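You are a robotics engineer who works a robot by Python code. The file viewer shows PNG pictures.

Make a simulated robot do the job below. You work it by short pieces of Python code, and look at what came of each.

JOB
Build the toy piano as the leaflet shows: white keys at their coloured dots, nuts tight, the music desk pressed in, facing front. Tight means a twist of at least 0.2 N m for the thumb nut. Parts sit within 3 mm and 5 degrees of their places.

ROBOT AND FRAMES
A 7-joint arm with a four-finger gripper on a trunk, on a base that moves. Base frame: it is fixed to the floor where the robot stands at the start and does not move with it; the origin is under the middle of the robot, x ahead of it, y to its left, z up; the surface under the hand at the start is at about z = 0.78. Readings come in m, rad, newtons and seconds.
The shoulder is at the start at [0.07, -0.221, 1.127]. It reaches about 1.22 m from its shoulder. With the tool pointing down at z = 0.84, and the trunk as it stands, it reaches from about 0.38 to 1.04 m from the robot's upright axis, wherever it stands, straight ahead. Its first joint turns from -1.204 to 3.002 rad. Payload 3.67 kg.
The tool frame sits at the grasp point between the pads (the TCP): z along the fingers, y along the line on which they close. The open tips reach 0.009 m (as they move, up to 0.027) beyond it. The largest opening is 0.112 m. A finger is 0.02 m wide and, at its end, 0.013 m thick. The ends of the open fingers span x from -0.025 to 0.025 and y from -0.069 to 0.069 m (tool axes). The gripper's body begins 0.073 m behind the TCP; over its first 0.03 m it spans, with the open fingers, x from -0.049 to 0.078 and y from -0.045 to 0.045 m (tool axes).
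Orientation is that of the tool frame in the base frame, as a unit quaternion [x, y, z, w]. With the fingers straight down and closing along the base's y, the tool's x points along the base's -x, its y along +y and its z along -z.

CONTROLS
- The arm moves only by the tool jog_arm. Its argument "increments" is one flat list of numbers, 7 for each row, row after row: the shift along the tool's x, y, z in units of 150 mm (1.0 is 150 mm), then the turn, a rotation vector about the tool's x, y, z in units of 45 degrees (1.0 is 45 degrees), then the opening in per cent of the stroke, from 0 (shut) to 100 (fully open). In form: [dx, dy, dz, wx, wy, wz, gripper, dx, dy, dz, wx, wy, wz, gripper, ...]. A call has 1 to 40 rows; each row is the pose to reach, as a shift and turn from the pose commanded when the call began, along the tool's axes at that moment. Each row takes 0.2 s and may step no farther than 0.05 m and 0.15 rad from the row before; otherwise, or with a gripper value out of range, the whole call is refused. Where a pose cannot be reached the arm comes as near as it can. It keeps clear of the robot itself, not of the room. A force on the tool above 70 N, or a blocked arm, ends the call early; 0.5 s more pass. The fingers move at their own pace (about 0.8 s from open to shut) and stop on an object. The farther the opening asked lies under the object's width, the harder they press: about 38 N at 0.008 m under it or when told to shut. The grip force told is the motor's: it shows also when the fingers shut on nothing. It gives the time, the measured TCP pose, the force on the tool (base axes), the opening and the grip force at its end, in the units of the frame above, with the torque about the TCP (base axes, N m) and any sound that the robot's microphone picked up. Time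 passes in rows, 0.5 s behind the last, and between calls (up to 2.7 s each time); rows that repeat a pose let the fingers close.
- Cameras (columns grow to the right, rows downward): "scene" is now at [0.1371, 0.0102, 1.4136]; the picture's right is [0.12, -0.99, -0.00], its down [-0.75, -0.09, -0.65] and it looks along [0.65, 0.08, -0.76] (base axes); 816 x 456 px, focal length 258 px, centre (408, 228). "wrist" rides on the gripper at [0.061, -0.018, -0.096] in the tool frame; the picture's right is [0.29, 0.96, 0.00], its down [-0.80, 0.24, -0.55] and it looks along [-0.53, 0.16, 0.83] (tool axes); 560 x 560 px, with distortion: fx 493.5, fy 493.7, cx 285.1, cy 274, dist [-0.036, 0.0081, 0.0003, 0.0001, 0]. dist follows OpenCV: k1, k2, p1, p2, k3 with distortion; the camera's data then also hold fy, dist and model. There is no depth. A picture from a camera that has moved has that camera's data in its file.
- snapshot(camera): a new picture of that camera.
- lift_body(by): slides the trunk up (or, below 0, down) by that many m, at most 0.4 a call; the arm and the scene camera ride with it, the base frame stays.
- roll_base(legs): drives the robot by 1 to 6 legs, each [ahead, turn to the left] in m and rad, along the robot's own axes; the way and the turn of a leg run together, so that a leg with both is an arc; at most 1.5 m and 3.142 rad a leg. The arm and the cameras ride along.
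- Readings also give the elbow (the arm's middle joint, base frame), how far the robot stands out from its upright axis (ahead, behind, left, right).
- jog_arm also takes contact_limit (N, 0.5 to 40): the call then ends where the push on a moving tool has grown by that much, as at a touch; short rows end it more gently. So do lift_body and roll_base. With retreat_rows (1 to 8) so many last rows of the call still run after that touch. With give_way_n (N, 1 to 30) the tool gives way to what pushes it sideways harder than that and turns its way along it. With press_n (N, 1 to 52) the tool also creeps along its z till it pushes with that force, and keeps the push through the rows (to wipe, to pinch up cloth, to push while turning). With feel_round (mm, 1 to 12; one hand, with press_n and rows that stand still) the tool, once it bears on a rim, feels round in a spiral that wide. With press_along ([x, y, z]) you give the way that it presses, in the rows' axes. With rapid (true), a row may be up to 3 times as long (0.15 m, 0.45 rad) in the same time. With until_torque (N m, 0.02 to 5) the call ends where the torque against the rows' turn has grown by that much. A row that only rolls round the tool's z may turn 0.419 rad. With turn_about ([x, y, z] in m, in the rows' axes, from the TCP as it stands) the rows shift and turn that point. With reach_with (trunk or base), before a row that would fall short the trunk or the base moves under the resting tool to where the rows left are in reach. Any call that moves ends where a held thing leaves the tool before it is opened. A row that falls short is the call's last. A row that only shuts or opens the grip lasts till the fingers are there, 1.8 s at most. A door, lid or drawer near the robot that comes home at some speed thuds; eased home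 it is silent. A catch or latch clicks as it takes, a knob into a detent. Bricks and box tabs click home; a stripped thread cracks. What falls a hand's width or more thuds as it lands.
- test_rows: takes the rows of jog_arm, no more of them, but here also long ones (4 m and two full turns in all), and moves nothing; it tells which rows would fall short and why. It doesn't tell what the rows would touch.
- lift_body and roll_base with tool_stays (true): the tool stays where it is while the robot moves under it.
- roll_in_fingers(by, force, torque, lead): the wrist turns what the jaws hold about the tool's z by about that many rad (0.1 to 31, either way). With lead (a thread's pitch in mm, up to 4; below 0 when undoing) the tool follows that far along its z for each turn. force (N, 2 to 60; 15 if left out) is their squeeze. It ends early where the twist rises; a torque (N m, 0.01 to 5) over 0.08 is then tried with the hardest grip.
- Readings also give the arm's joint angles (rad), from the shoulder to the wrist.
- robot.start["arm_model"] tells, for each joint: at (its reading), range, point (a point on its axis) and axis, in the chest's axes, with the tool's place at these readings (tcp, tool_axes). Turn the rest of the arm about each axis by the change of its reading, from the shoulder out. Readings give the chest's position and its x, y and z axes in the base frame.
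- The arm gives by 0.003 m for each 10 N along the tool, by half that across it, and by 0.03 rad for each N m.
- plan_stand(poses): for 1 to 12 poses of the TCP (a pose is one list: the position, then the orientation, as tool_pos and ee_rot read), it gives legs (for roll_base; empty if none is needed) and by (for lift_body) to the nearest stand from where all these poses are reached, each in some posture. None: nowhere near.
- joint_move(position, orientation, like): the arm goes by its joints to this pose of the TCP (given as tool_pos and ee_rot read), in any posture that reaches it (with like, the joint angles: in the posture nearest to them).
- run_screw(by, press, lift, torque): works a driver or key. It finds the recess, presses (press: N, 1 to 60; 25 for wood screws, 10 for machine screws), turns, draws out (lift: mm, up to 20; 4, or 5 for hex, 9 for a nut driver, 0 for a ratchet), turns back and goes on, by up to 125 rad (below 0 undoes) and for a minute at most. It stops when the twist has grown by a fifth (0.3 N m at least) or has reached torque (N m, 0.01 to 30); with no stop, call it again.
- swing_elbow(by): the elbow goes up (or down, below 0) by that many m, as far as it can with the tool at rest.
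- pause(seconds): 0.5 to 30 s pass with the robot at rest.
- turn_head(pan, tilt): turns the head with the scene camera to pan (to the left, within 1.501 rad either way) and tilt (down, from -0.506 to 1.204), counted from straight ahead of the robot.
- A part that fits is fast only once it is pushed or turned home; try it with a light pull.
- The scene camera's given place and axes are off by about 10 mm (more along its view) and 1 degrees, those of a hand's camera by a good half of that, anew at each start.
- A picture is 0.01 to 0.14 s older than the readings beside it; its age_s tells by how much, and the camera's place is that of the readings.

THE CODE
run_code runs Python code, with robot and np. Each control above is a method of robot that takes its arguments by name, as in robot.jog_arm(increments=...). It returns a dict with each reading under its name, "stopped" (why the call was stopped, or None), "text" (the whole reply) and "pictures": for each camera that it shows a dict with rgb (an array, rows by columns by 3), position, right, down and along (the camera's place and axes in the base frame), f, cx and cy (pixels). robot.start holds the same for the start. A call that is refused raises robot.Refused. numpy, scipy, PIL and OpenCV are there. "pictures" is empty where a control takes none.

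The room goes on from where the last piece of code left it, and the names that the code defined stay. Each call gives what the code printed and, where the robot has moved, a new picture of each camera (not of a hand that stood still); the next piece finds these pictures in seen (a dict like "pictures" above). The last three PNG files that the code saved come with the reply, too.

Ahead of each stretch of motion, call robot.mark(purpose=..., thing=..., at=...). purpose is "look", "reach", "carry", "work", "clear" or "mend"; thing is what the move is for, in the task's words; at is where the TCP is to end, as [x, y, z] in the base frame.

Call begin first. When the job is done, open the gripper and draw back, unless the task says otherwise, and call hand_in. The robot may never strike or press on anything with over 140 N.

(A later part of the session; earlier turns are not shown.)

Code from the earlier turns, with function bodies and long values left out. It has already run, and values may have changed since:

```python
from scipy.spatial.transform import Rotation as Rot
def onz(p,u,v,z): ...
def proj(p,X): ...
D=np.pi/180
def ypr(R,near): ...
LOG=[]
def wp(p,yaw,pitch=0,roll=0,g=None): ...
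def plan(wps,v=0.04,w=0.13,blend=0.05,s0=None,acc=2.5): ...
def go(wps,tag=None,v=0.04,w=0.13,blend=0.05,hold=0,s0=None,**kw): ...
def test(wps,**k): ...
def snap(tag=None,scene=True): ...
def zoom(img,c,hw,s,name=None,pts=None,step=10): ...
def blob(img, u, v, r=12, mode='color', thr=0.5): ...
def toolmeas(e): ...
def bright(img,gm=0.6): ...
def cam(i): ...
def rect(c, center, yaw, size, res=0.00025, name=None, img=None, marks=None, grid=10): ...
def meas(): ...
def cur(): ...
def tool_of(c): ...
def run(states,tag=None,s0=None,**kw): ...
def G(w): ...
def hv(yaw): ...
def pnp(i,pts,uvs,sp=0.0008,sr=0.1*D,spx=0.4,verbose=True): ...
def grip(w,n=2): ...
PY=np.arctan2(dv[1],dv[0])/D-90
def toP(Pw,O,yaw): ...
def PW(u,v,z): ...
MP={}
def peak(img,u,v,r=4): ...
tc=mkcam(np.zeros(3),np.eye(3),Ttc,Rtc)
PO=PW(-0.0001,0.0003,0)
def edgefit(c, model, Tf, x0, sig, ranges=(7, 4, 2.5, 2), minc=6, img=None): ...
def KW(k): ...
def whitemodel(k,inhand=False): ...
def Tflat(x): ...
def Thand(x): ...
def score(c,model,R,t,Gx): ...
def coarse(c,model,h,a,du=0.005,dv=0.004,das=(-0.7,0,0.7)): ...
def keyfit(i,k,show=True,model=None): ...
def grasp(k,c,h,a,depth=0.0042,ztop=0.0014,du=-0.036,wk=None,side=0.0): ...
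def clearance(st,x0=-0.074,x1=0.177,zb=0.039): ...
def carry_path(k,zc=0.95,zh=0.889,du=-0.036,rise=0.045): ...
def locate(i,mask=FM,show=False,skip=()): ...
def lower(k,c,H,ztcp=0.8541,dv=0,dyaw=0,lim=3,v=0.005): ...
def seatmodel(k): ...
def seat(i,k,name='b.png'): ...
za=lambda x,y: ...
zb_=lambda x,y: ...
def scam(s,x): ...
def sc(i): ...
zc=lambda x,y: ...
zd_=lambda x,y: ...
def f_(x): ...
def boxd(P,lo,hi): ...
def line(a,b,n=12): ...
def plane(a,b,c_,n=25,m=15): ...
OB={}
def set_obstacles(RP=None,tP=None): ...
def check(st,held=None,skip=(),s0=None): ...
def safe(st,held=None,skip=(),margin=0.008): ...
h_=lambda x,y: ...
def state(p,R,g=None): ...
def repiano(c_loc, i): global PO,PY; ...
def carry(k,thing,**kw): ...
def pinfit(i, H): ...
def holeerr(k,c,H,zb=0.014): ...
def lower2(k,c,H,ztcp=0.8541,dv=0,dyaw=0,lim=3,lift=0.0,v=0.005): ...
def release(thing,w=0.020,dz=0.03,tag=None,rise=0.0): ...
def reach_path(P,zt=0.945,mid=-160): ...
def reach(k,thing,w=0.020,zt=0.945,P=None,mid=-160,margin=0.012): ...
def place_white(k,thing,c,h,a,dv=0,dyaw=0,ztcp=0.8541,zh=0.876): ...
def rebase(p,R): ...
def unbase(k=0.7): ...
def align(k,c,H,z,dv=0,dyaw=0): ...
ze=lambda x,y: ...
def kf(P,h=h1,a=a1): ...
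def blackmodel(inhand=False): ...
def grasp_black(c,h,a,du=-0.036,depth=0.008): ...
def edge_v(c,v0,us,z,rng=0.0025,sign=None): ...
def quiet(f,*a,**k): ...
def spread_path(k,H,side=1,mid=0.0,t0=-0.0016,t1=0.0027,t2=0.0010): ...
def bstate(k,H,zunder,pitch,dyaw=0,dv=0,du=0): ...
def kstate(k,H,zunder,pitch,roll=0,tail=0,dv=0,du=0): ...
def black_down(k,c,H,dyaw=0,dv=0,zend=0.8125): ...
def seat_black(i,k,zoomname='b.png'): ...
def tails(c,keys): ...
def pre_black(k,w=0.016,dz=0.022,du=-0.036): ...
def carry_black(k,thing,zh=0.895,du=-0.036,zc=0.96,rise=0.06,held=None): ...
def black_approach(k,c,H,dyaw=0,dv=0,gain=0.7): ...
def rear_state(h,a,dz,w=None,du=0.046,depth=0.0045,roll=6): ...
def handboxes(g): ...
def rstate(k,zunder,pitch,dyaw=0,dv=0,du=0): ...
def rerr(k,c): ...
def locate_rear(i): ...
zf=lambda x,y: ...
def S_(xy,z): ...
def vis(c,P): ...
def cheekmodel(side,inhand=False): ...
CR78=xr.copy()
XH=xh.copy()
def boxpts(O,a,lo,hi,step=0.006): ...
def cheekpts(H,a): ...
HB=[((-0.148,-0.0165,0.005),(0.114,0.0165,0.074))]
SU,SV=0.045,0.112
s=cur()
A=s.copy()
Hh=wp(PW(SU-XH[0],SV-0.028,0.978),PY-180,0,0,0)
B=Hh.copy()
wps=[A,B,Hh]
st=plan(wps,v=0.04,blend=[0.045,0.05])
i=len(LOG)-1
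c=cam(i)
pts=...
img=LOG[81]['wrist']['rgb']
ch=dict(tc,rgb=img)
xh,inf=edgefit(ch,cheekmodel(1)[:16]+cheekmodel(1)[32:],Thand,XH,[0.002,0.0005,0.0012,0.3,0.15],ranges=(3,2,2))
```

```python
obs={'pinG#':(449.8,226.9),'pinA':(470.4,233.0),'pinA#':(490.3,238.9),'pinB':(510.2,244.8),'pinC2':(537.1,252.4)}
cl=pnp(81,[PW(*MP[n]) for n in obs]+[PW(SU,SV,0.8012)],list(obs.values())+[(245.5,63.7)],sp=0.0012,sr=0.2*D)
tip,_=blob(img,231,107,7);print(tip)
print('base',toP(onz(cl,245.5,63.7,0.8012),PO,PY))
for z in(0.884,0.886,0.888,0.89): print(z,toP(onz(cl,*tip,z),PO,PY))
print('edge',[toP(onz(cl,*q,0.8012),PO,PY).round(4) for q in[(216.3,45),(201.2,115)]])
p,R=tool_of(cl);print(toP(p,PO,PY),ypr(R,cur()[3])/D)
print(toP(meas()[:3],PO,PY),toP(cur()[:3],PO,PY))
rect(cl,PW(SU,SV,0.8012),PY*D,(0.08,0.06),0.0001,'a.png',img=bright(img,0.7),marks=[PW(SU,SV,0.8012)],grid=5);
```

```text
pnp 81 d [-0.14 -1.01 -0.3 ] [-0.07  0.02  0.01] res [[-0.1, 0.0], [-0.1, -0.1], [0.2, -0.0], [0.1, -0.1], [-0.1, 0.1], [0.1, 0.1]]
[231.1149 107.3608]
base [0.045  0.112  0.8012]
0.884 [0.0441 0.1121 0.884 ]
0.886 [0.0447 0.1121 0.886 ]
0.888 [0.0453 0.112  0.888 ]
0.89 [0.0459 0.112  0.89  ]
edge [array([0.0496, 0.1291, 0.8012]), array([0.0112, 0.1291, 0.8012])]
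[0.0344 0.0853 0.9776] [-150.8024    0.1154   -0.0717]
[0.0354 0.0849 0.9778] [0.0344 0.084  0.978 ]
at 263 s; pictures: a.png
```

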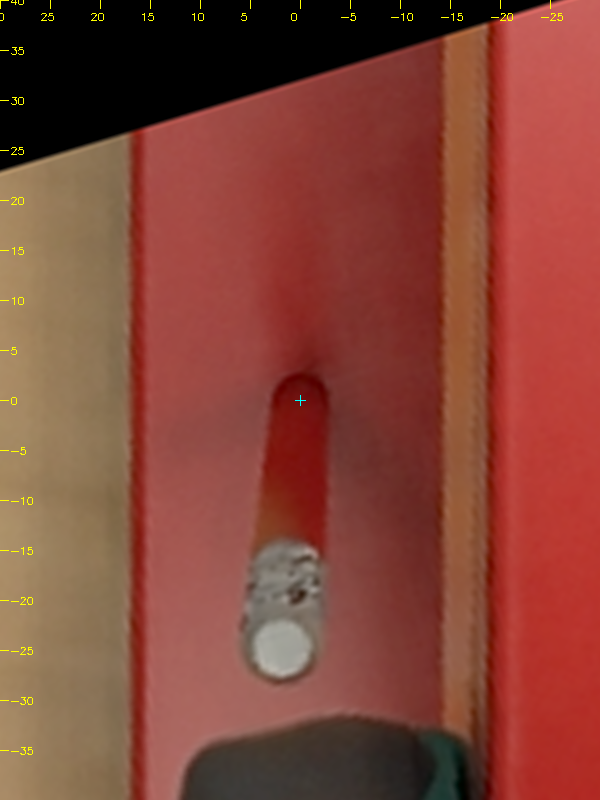

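```python
def corr(T,cl,k=0.7):
    p,R=tool_of(cl);d=T-state(p,R);d[6]=0;d[3:6]*=k;print('delta',np.round(d[:3]*1000,1),np.round(d[3:6]/D,2));return cur()+d
T=wp(PW(SU-0.0106,SV-0.0004,0.964),PY-180,0,0,0)
P=corr(T,cl)
M=P.copy();M[2]+=0.008
r=go([M,P],v=0.02,blend=0.01);snap('cheekL_al');i=len(LOG)-1
c=cam(i);img=c['rgb']
zoom(bright(img,0.9),(495,260),(65,35),9,'b.png',step=10,pts=proj(c,[PW(*x) for n,x in MP.items() if n[:3]=='pin']))
print({n:proj(c,PW(*x))[0].round(1) for n,x in MP.items() if n[:3]=='pin'})
```

```text
delta [-12.8  23.  -13.6] [ 0.01 -0.08  0.05]
t=264.5 pos=[0.6636 0.1076 0.9654] ypr=[-150.93    0.19   -0.17] meas-cmd=[0.3 0.4 1. ][-0.14  0.27 -0.22] F=[0.4, 0.1, -2.1] M=[-0.01, -0.02, 0.0] w=0.0329 gf=38.0 q=[2.325, 0.887, 0.806, 2.22, 1.869, 1.203, 1.112] elb=[0.6529, -0.3436, 1.3507] chz=1.128 stop=None
snap 82 cheekL_al
{'pinC': array([313.4, 197.2]), 'pinC#': array([338.5, 204.3]), 'pinD': array([363.2, 211.4]), 'pinD#': array([387.3, 218.3]), 'pinE': array([411.1, 225.1]), 'pinF': array([433.8, 231.6]), 'pinF#': array([455.5, 237.9]), 'pinG': array([476.8, 244.1]), 'pinG#': array([497.8, 250.1]), 'pinA': array([518.3, 256.1]), 'pinA#': array([538.4, 261.9]), 'pinB': array([558.1, 267.6]), 'pinC2': array([584.6, 275.4])}
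at 264 s; pictures: scene, wrist, b.png
```

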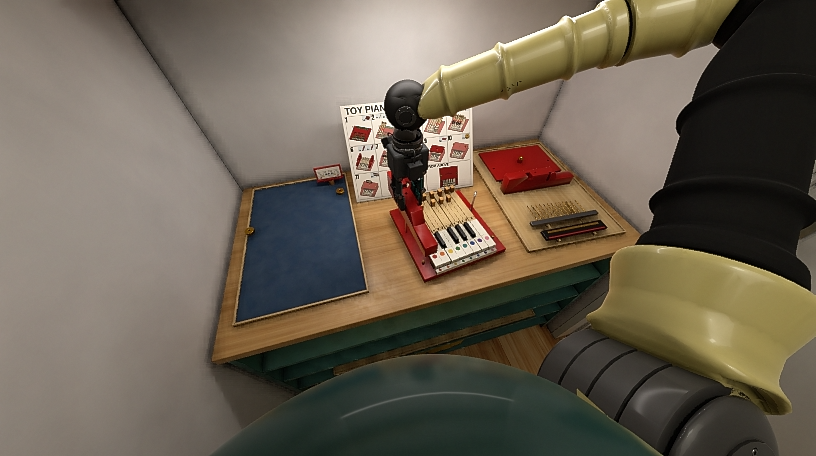

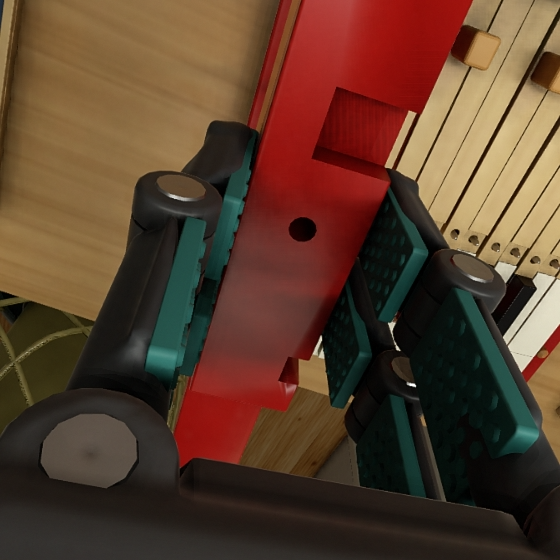

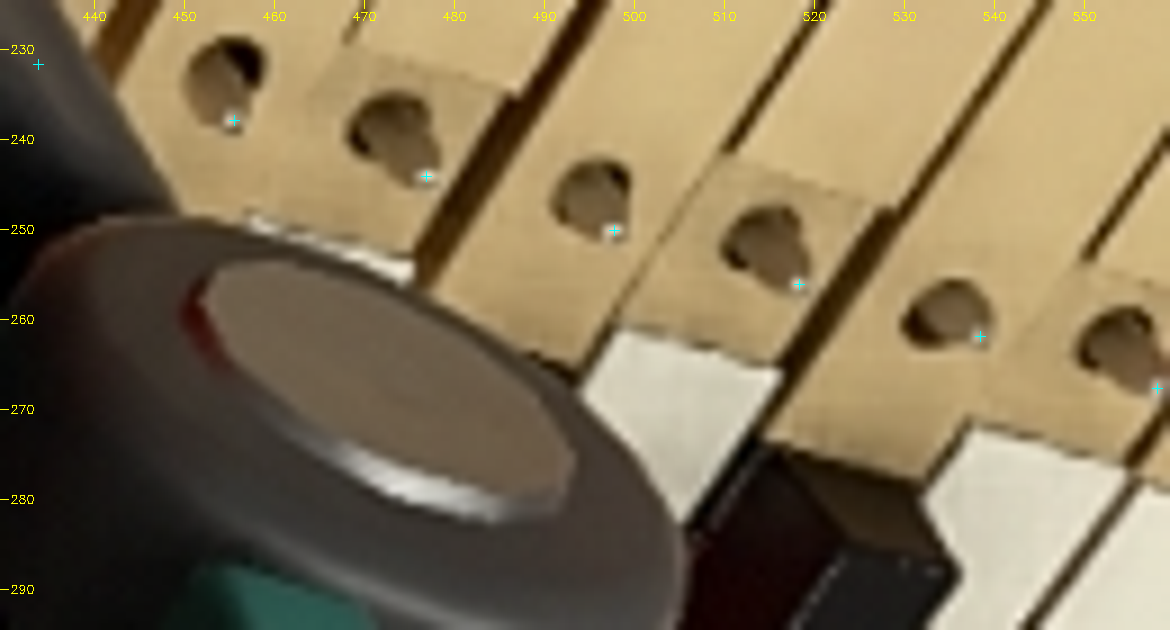

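```python
obs={'pinF#':(455.3,237.9),'pinG':(476.6,244.1),'pinG#':(497.5,250.1),'pinA':(518.0,256.1),'pinA#':(538.1,261.9)}
cl=pnp(82,[PW(*MP[n]) for n in obs],list(obs.values()),sp=0.0012,sr=0.1*D)
p,R=tool_of(cl);print(toP(p,PO,PY),ypr(R,cur()[3])/D,'bottom hole',toP(p+R@[0.0106,-0.0004,0.073],PO,PY),'dowel hole',toP(p+R@[0.0106-0.1185,-0.0004,0.073],PO,PY))
```

```text
pnp 82 d [ 0.1  -0.01  0.09] [-0. -0.  0.] res [[-0.0, 0.0], [-0.0, -0.0], [0.0, 0.0], [0.0, -0.0], [0.0, 0.0]]
[0.0346 0.1116 0.9648] [-150.8162    0.1283   -0.1149] bottom hole [0.045  0.1121 0.8918] dowel hole [-0.0735  0.1122  0.8921]
at 264 s; pictures: none, as the robot has not moved
```

```python
P=cur();P[2]+=0.8725-p[2]
st=plan([P],v=0.005,acc=2)
r=run(st,contact_limit=7);snap('cheekL_down');i=len(LOG)-1
c=cam(i);img=c['rgb'];print(toP(toolmeas(LOG[i])[0],PO,PY))
ch=dict(tc,rgb=img)
xh,inf=edgefit(ch,cheekmodel(1)[:16]+cheekmodel(1)[32:],Thand,XH,[0.002,0.0005,0.0012,0.3,0.15],ranges=(3,2,2));print(xh)
zoom(bright(img,0.8),(280,280),280,2,'a.png',pts=proj(c,[PW(*x) for n,x in MP.items() if n[:3]=='pin']),step=50)
zoom(LOG[i]['scene']['rgb'],(445,225),(80,65),7,'b.png',step=20);
```

```text
t=265.8 pos=[0.6643 0.1093 0.9581] ypr=[-150.93    0.16   -0.28] meas-cmd=[ 1.   2.1 86. ][-0.14  0.25 -0.33] F=[-1.4, 0.5, -1.7] M=[0.06, 0.1, 0.03] w=0.0329 gf=38.2 q=[2.318, 0.885, 0.799, 2.22, 1.859, 1.192, 1.112] elb=[0.655, -0.3472, 1.3473] chz=1.128 stop=stopped in row 4: the force on the tool changed by as much as was asked; the commanded pose now lies on the row's line, as far along as the tool got
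   > stopped in row 4: the force on the tool changed by as much as was asked; the commanded pose now lies on the row's line, as far along as the tool got
snap 83 cheekL_down
[0.0352 0.1118 0.958 ]
[ 0.0106 -0.0004  0.0057 -0.0127 -0.1965]
at 266 s; pictures: scene, wrist, a.png, b.png
```

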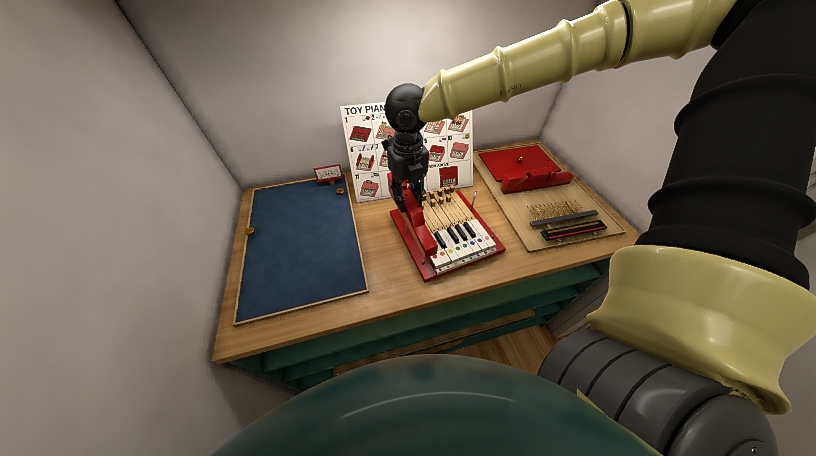

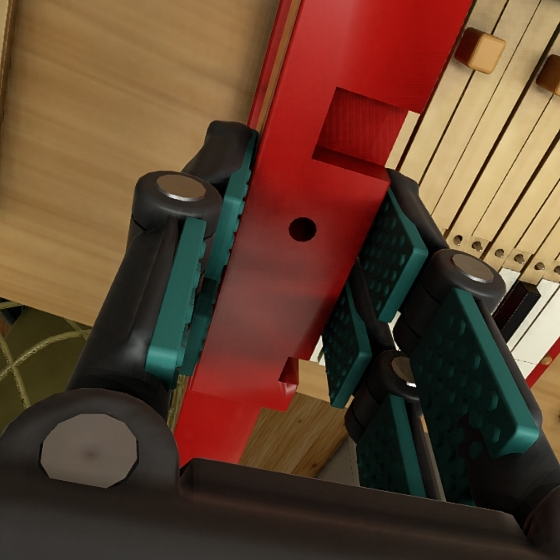

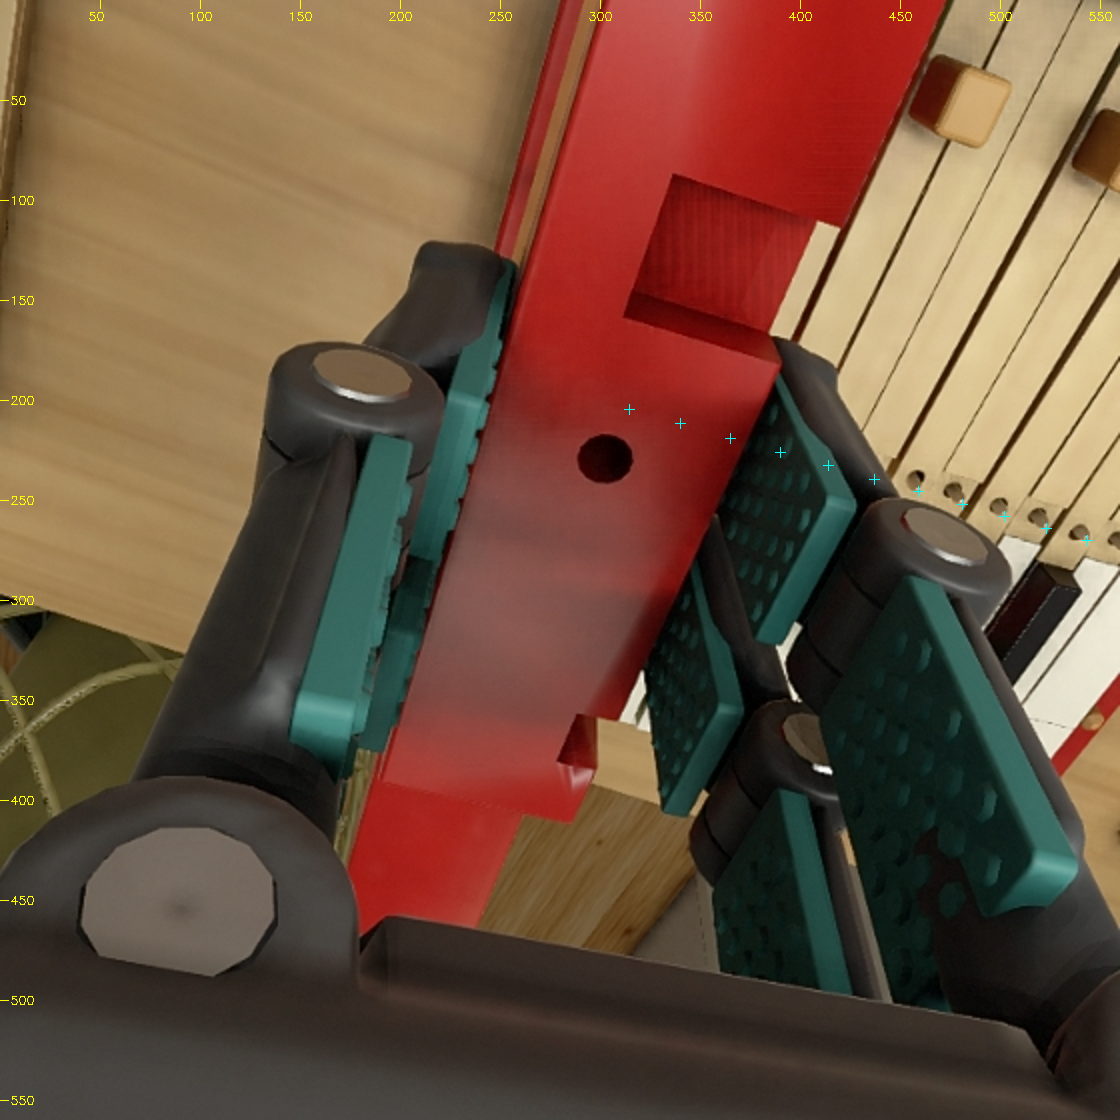

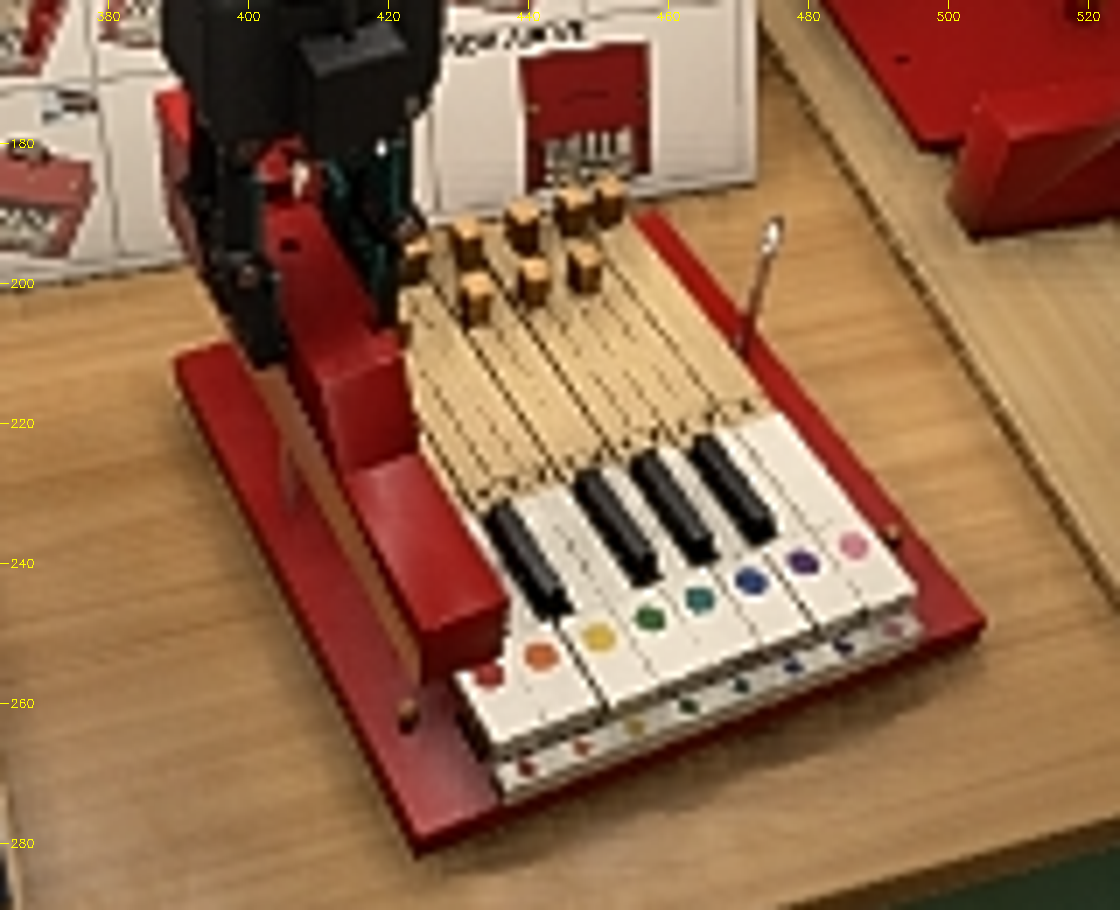

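```python
p=toolmeas(LOG[83])[0]
P=cur();P[2]+=0.8725-p[2];P[:3]-=0.0004*hv(PY)
st=plan([P],v=0.005,acc=2)
r=run(st,contact_limit=10);snap('cheekL_down');i=len(LOG)-1
c=cam(i);img=c['rgb'];print(toP(toolmeas(LOG[i])[0],PO,PY))
ch=dict(tc,rgb=img)
xh,inf=edgefit(ch,cheekmodel(1)[:16]+cheekmodel(1)[32:],Thand,XH,[0.002,0.0005,0.0012,0.3,0.15],ranges=(3,2,2));print(xh)
zoom(bright(img,0.8),(280,280),280,2,'a.png',pts=proj(c,[PW(*x) for n,x in MP.items() if n[:3]=='pin']),step=50)
zoom(LOG[i]['scene']['rgb'],(445,225),(80,65),7,'b.png',step=20);
```

```text
t=270.0 pos=[0.6645 0.1085 0.8739] ypr=[-150.93    0.19   -0.64] meas-cmd=[ 0.5 -0.6  1.3][ 0.    0.02 -0.36] F=[-1.2, 4.3, 1.1] M=[0.19, 0.37, 0.09] w=0.0329 gf=38.1 q=[2.203, 0.857, 0.731, 2.224, 1.719, 1.068, 1.168] elb=[0.6771, -0.3161, 1.3181] chz=1.128 stop=None
snap 84 cheekL_down
[0.0351 0.1119 0.8728]
[ 0.0108 -0.0006  0.0049  0.0874 -0.8471]
at 270 s; pictures: scene, wrist, a.png, b.png
```

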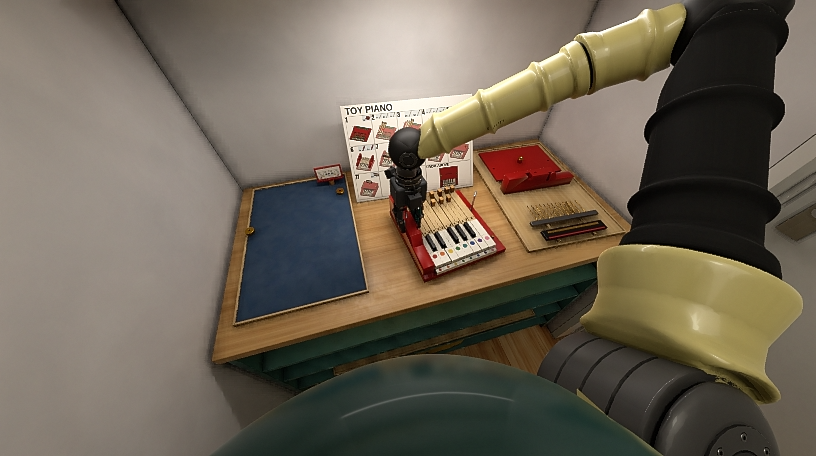

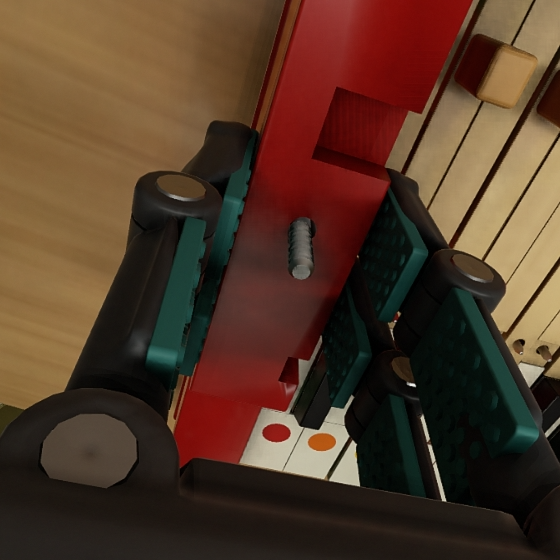

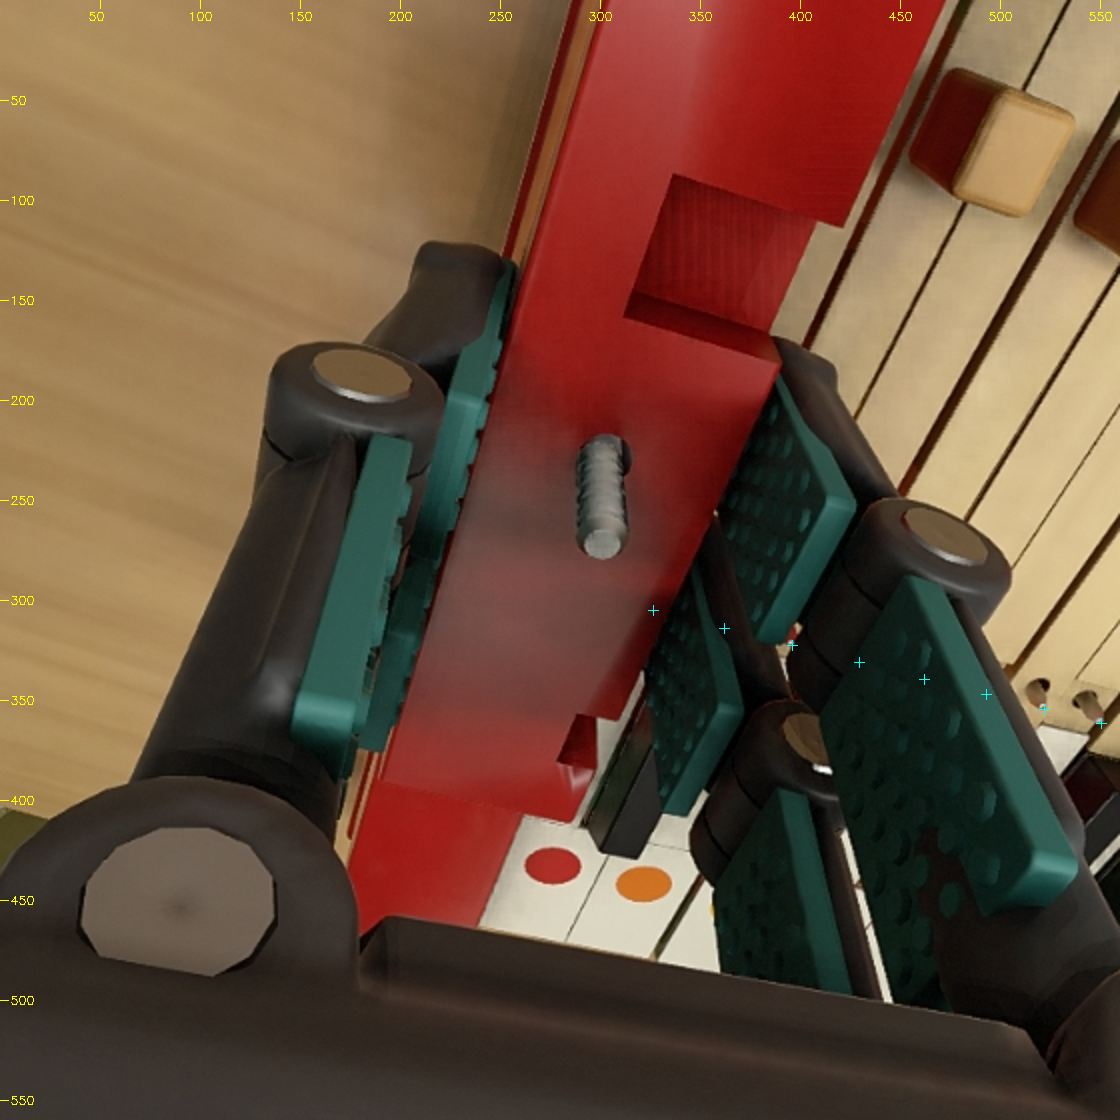

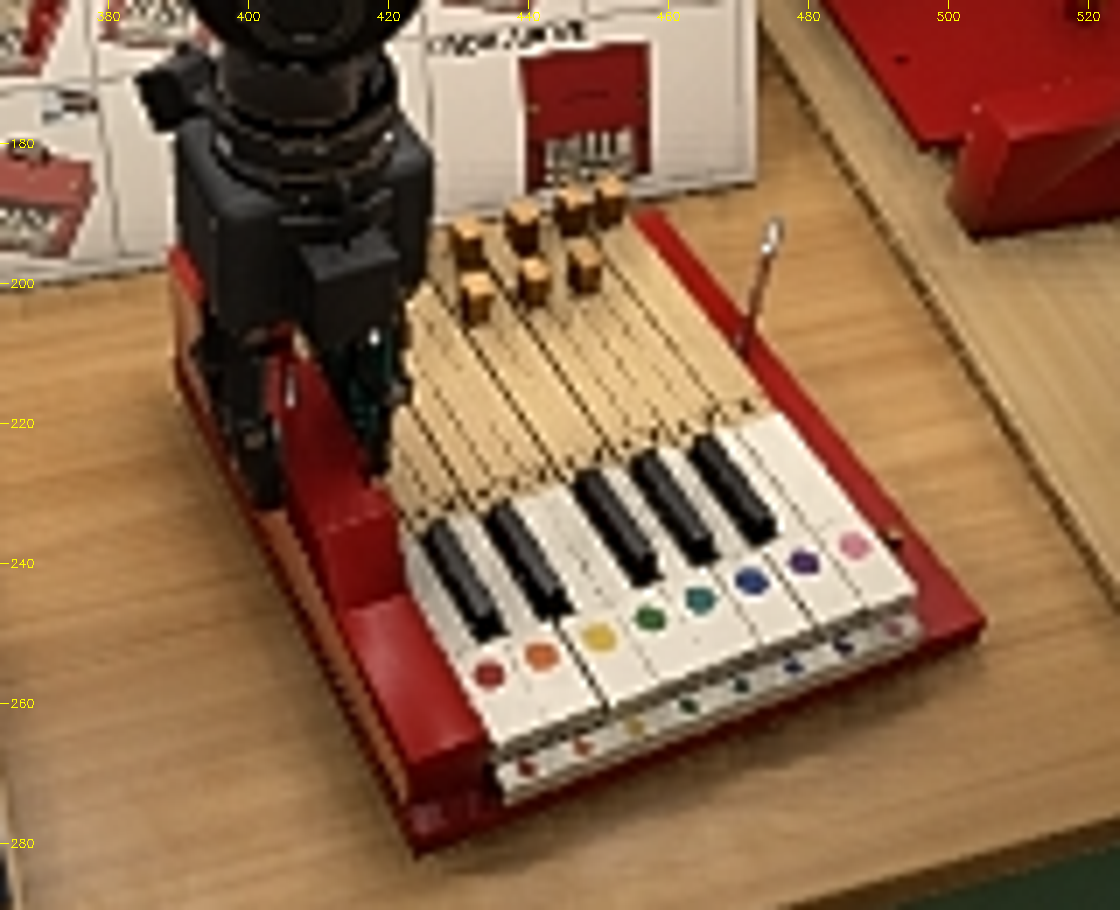

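```python
e=release("left side cheek",w=0.045,dz=0.075);i=len(LOG)-1
c=cam(i);img=c['rgb']
x,inf=edgefit(c,cheekmodel(1)[16:],Tflat,np.r_[PW(SU,SV,0.8675),PY],[0.002,0.002,0.002,1],ranges=(4,3,2,2))
print(toP(x[:3],PO,PY),x[3]-PY,{q:inf[q] for q in('n','N','med','bad','sd')})
zoom(bright(img,0.8),(280,280),280,2,'a.png',pts=np.vstack([inf['uv'],proj(c,[PW(*x) for n,x in MP.items() if n[:3]=='pin'])]),step=50)
zoom(LOG[i]['scene']['rgb'],(445,225),(80,65),7,'b.png',step=20);
```

```text
t=273.2 pos=[0.6635 0.108  0.9476] ypr=[-150.93   -0.11    0.03] meas-cmd=[-0.5 -1.1  0. ][-0.   -0.28  0.31] F=[0.9, 0.4, 0.1] M=[0.03, 0.03, 0.01] w=0.0447 gf=0.0 q=[2.32, 0.874, 0.775, 2.227, 1.841, 1.166, 1.121] elb=[0.6514, -0.3397, 1.348] chz=1.128 stop=None
snap 85 released
[0.0462 0.1116 0.8665] 0.07651113615897032 {'n': 44, 'N': 44, 'med': 0.08377213320394195, 'bad': 4, 'sd': array([0.0001, 0.0001, 0.0003, 0.0593])}
at 273 s; pictures: scene, wrist, a.png, b.png
```

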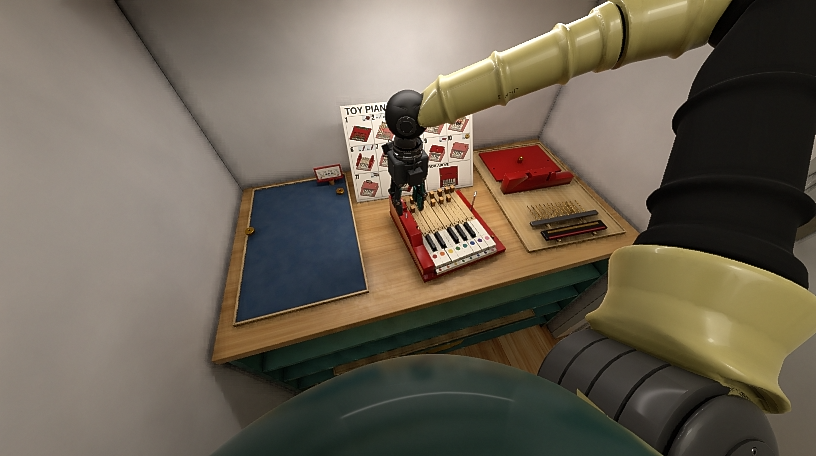

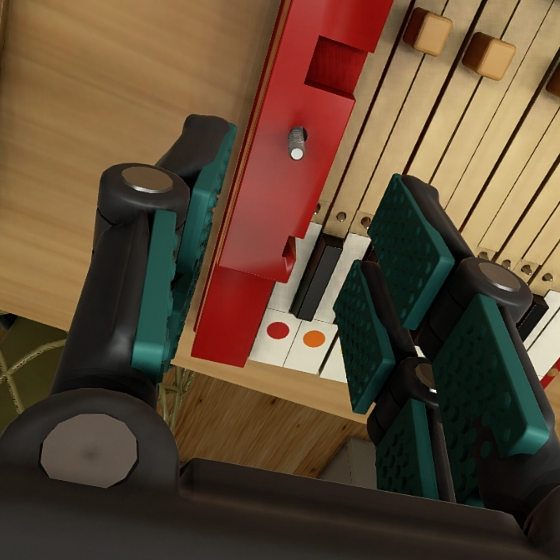

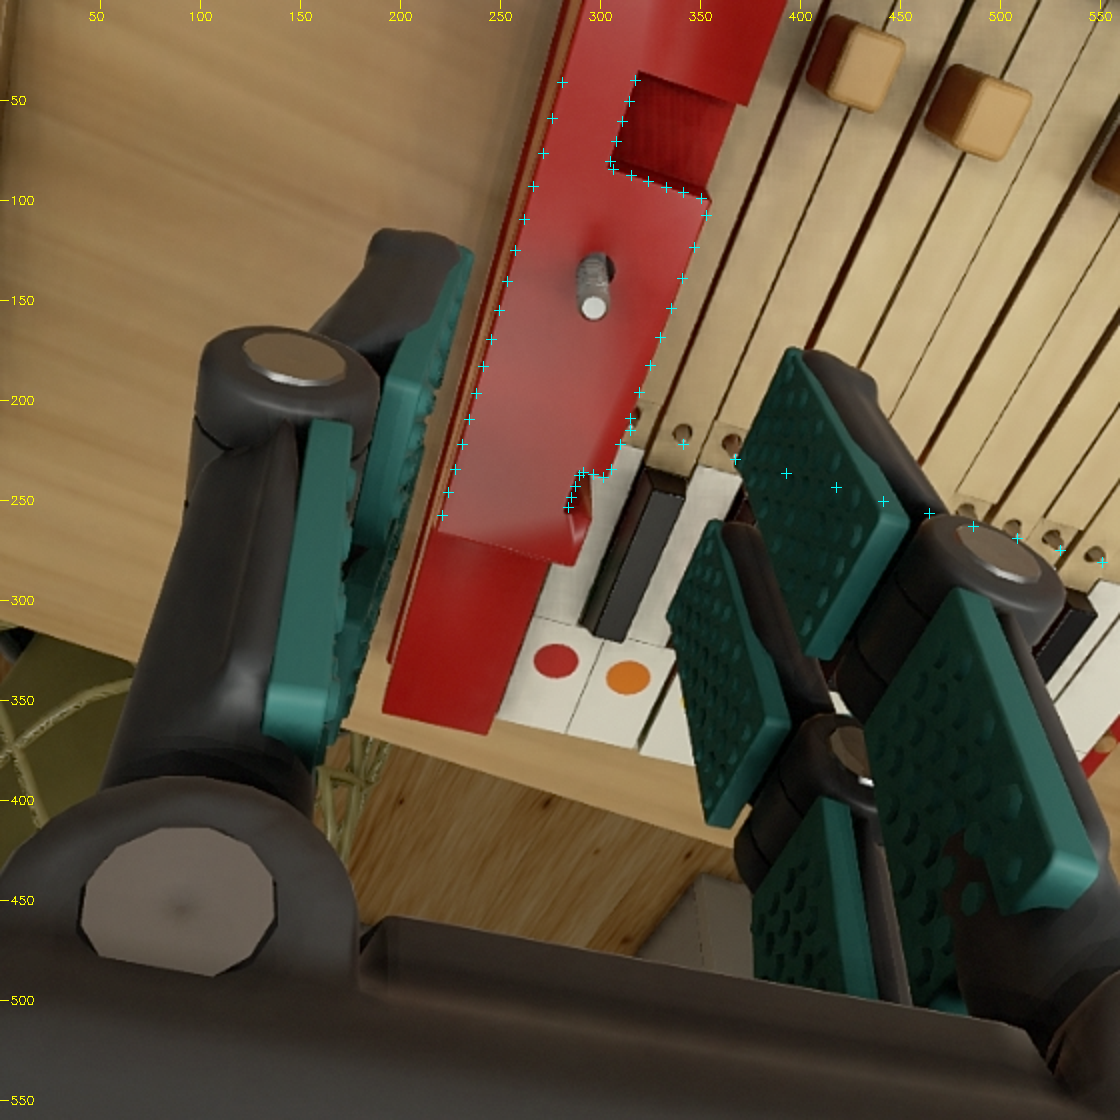

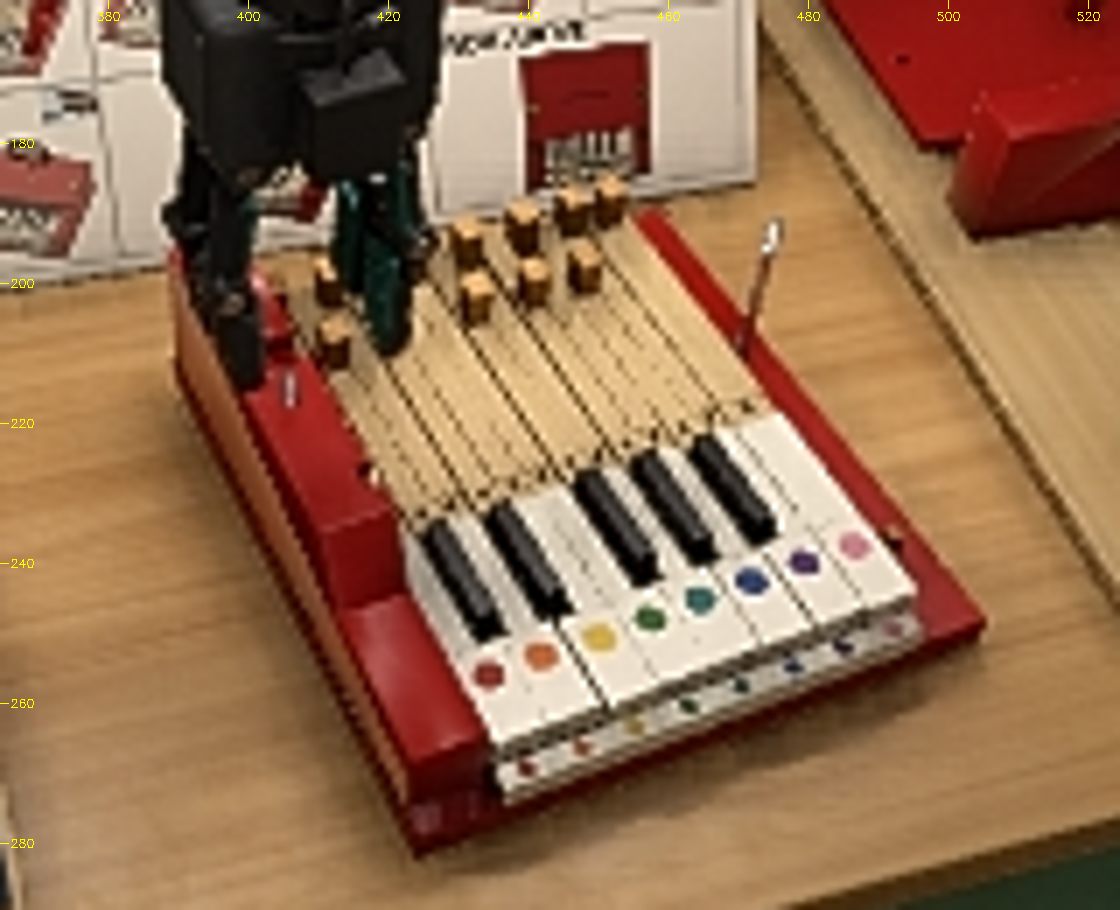

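```python
ZT=0.8668
OB['cheekLp']=cheekpts(PW(SU,SV,ZT),PY)
CR=CR78+[0.0003,0.0002,0.0002,0.1];a=CR[3]
Pg=CR[:3]-0.012*hv(a)
P=wp(np.r_[Pg[:2],0.855+0.027+0.014],a-180,0,0,G(0.047))
s=cur();A=s.copy();A[2]=0.955;A[:4]=A[:4]+(P[:4]-s[:4])*[0.1,0.1,0,0.1];A[4:6]=0
B=P.copy();B[2]=0.955
st=plan([A,B,P],v=0.045,blend=0.05);safe(st);test([A,B,P],v=0.045)
robot.mark(purpose="reach",thing="right side cheek",at=list(np.r_[Pg[:2],0.8615]))
run(st);snap('cheekR_pre');i=len(LOG)-1
c=cam(i)
x,inf=edgefit(c,cheekmodel(-1),Tflat,CR,[0.003,0.003,0.0008,1],ranges=(9,5,3,2,2))
print(x,np.round((x-CR)*1000,1),{q:inf[q] for q in('n','N','med','bad','sd')})
zoom(bright(c['rgb'],0.8),(280,280),280,2,'a.png',pts=inf['uv'],step=50);
```

```text
clearance {'studs': 0.03, 'hammers': 0.078, 'cheekR': 0.014, 'cheekLp': 0.054}
15 every row is in reach
t=277.8 pos=[ 0.9375 -0.3074  0.8999] ypr=[-70.78   0.21   0.29] meas-cmd=[-0.7 -1.8  3.9][-0.09  0.21  0.29] F=[-0.2, 0.5, -0.1] M=[-0.01, 0.04, 0.03] w=0.0462 gf=0.0 q=[2.496, 1.504, 0.593, 1.676, 1.606, 1.508, -1.244] elb=[0.5294, -0.5644, 1.1556] chz=1.1279 stop=None
snap 86 cheekR_pre
[  0.9343  -0.2938   0.8549 109.359 ] [ 0.   0.5 -0.  47.5] {'n': 60, 'N': 60, 'med': 0.2685135955273201, 'bad': 10, 'sd': array([0.0001, 0.0001, 0.0003, 0.0596])}
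at 278 s; pictures: scene, wrist, a.png
```

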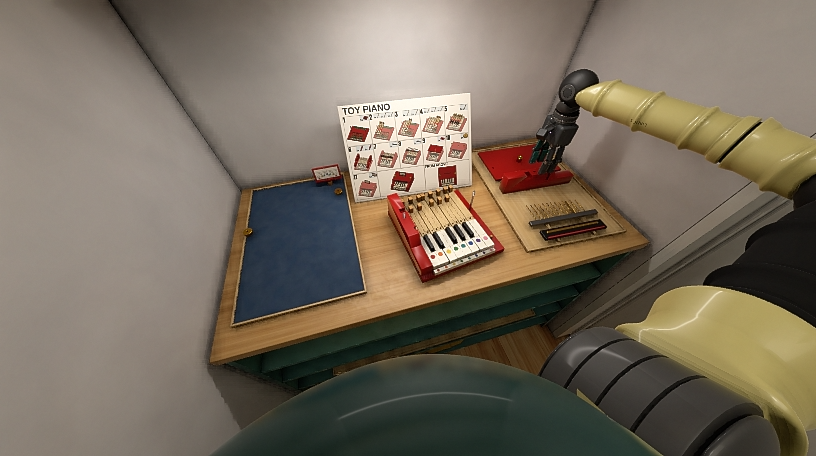

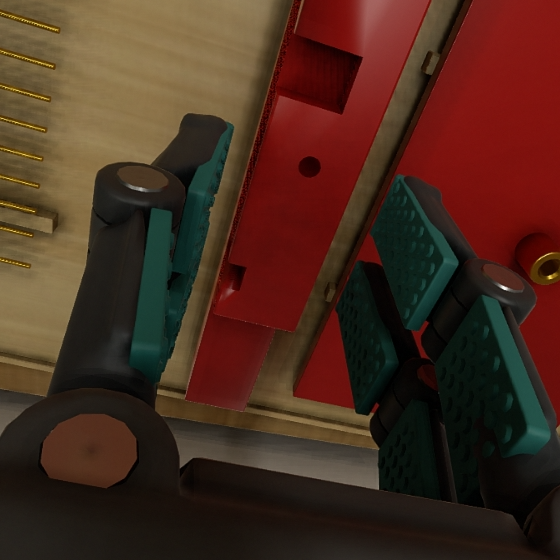

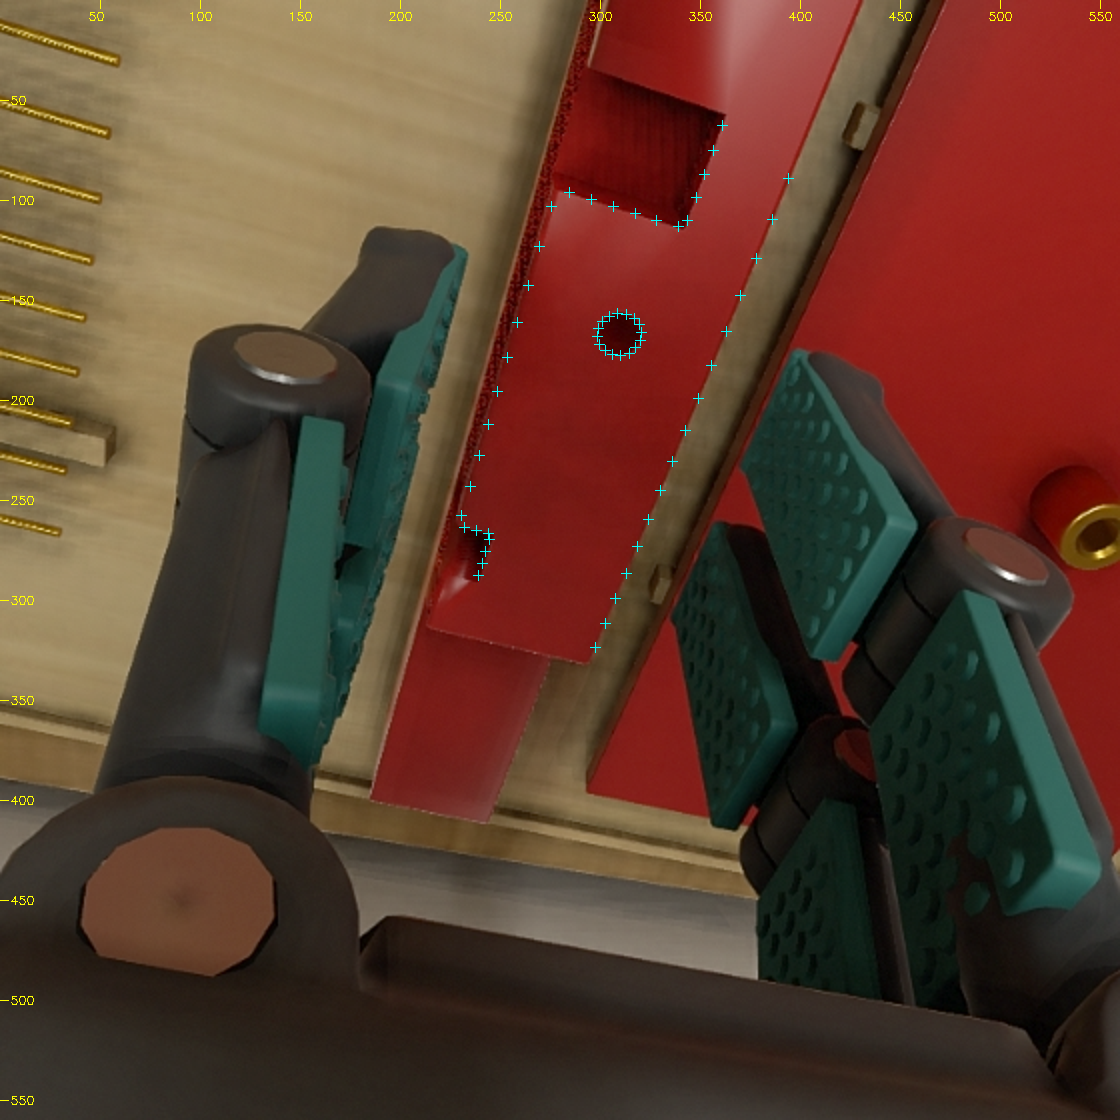

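```python
CR=x.copy();a=CR[3]
T=wp(np.r_[(CR[:3]-0.012*hv(a))[:2],0.855+0.0068],a-180,0,0,G(0.047))
P=corr(T,c,0.5)
st=plan([P],v=0.02,acc=1.5);safe(st,skip=('cheekR',))
r=run(st,contact_limit=8)
if not r['stopped']:
    grip(0.0,1)
    snap('cheekR_grip')
    ch=dict(tc,rgb=LOG[-1]['wrist']['rgb'])
    mR=cheekmodel(-1)[:32]+cheekmodel(-1)[42:]
    xh,inf=edgefit(ch,mR,Thand,np.array([0.012,0,0.0068,0,0]),[0.002,0.0005,0.0012,0.3,0.15],ranges=(9,5,3,2,2))
    print(xh,{q:inf[q] for q in('n','N','med','bad','sd')})
    zoom(bright(ch['rgb'],0.8),(280,280),280,2,'a.png',pts=inf['uv'],step=50)
```

```text
delta [  2.2   1.9 -37.4] [ 0.05 -0.06 -0.17]
clearance {}
t=280.5 pos=[ 0.9389 -0.3055  0.8617] ypr=[-70.78   0.21   0.29] meas-cmd=[-1.5 -1.8  3.1][-0.14  0.28  0.46] F=[-0.5, -0.4, 0.0] M=[0.0, 0.01, -0.01] w=0.0462 gf=0.0 q=[2.445, 1.485, 0.56, 1.669, 1.611, 1.424, -1.241] elb=[0.5361, -0.5598, 1.1568] chz=1.1274 stop=None
t=281.5 pos=[ 0.9391 -0.306   0.862 ] ypr=[-70.88   0.01   0.57] meas-cmd=[-1.3 -2.3  3.4][-0.23  0.08  0.74] F=[0.9, -0.1, -0.6] M=[-0.24, -0.13, -0.06] w=0.0332 gf=37.5 q=[2.447, 1.487, 0.56, 1.669, 1.609, 1.424, -1.241] elb=[0.5357, -0.5626, 1.1541] chz=1.1274 stop=None
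   > mean force: [-0.2, -0.36, 0.59]
snap 87 cheekR_grip
[ 0.0126  0.0004  0.0073  0.0618 -0.0608] {'n': 50, 'N': 50, 'med': 0.1741023333872388, 'bad': 7, 'sd': array([0.0001, 0.0001, 0.0002, 0.0698, 0.1575])}
at 282 s; pictures: scene, wrist, a.png
```

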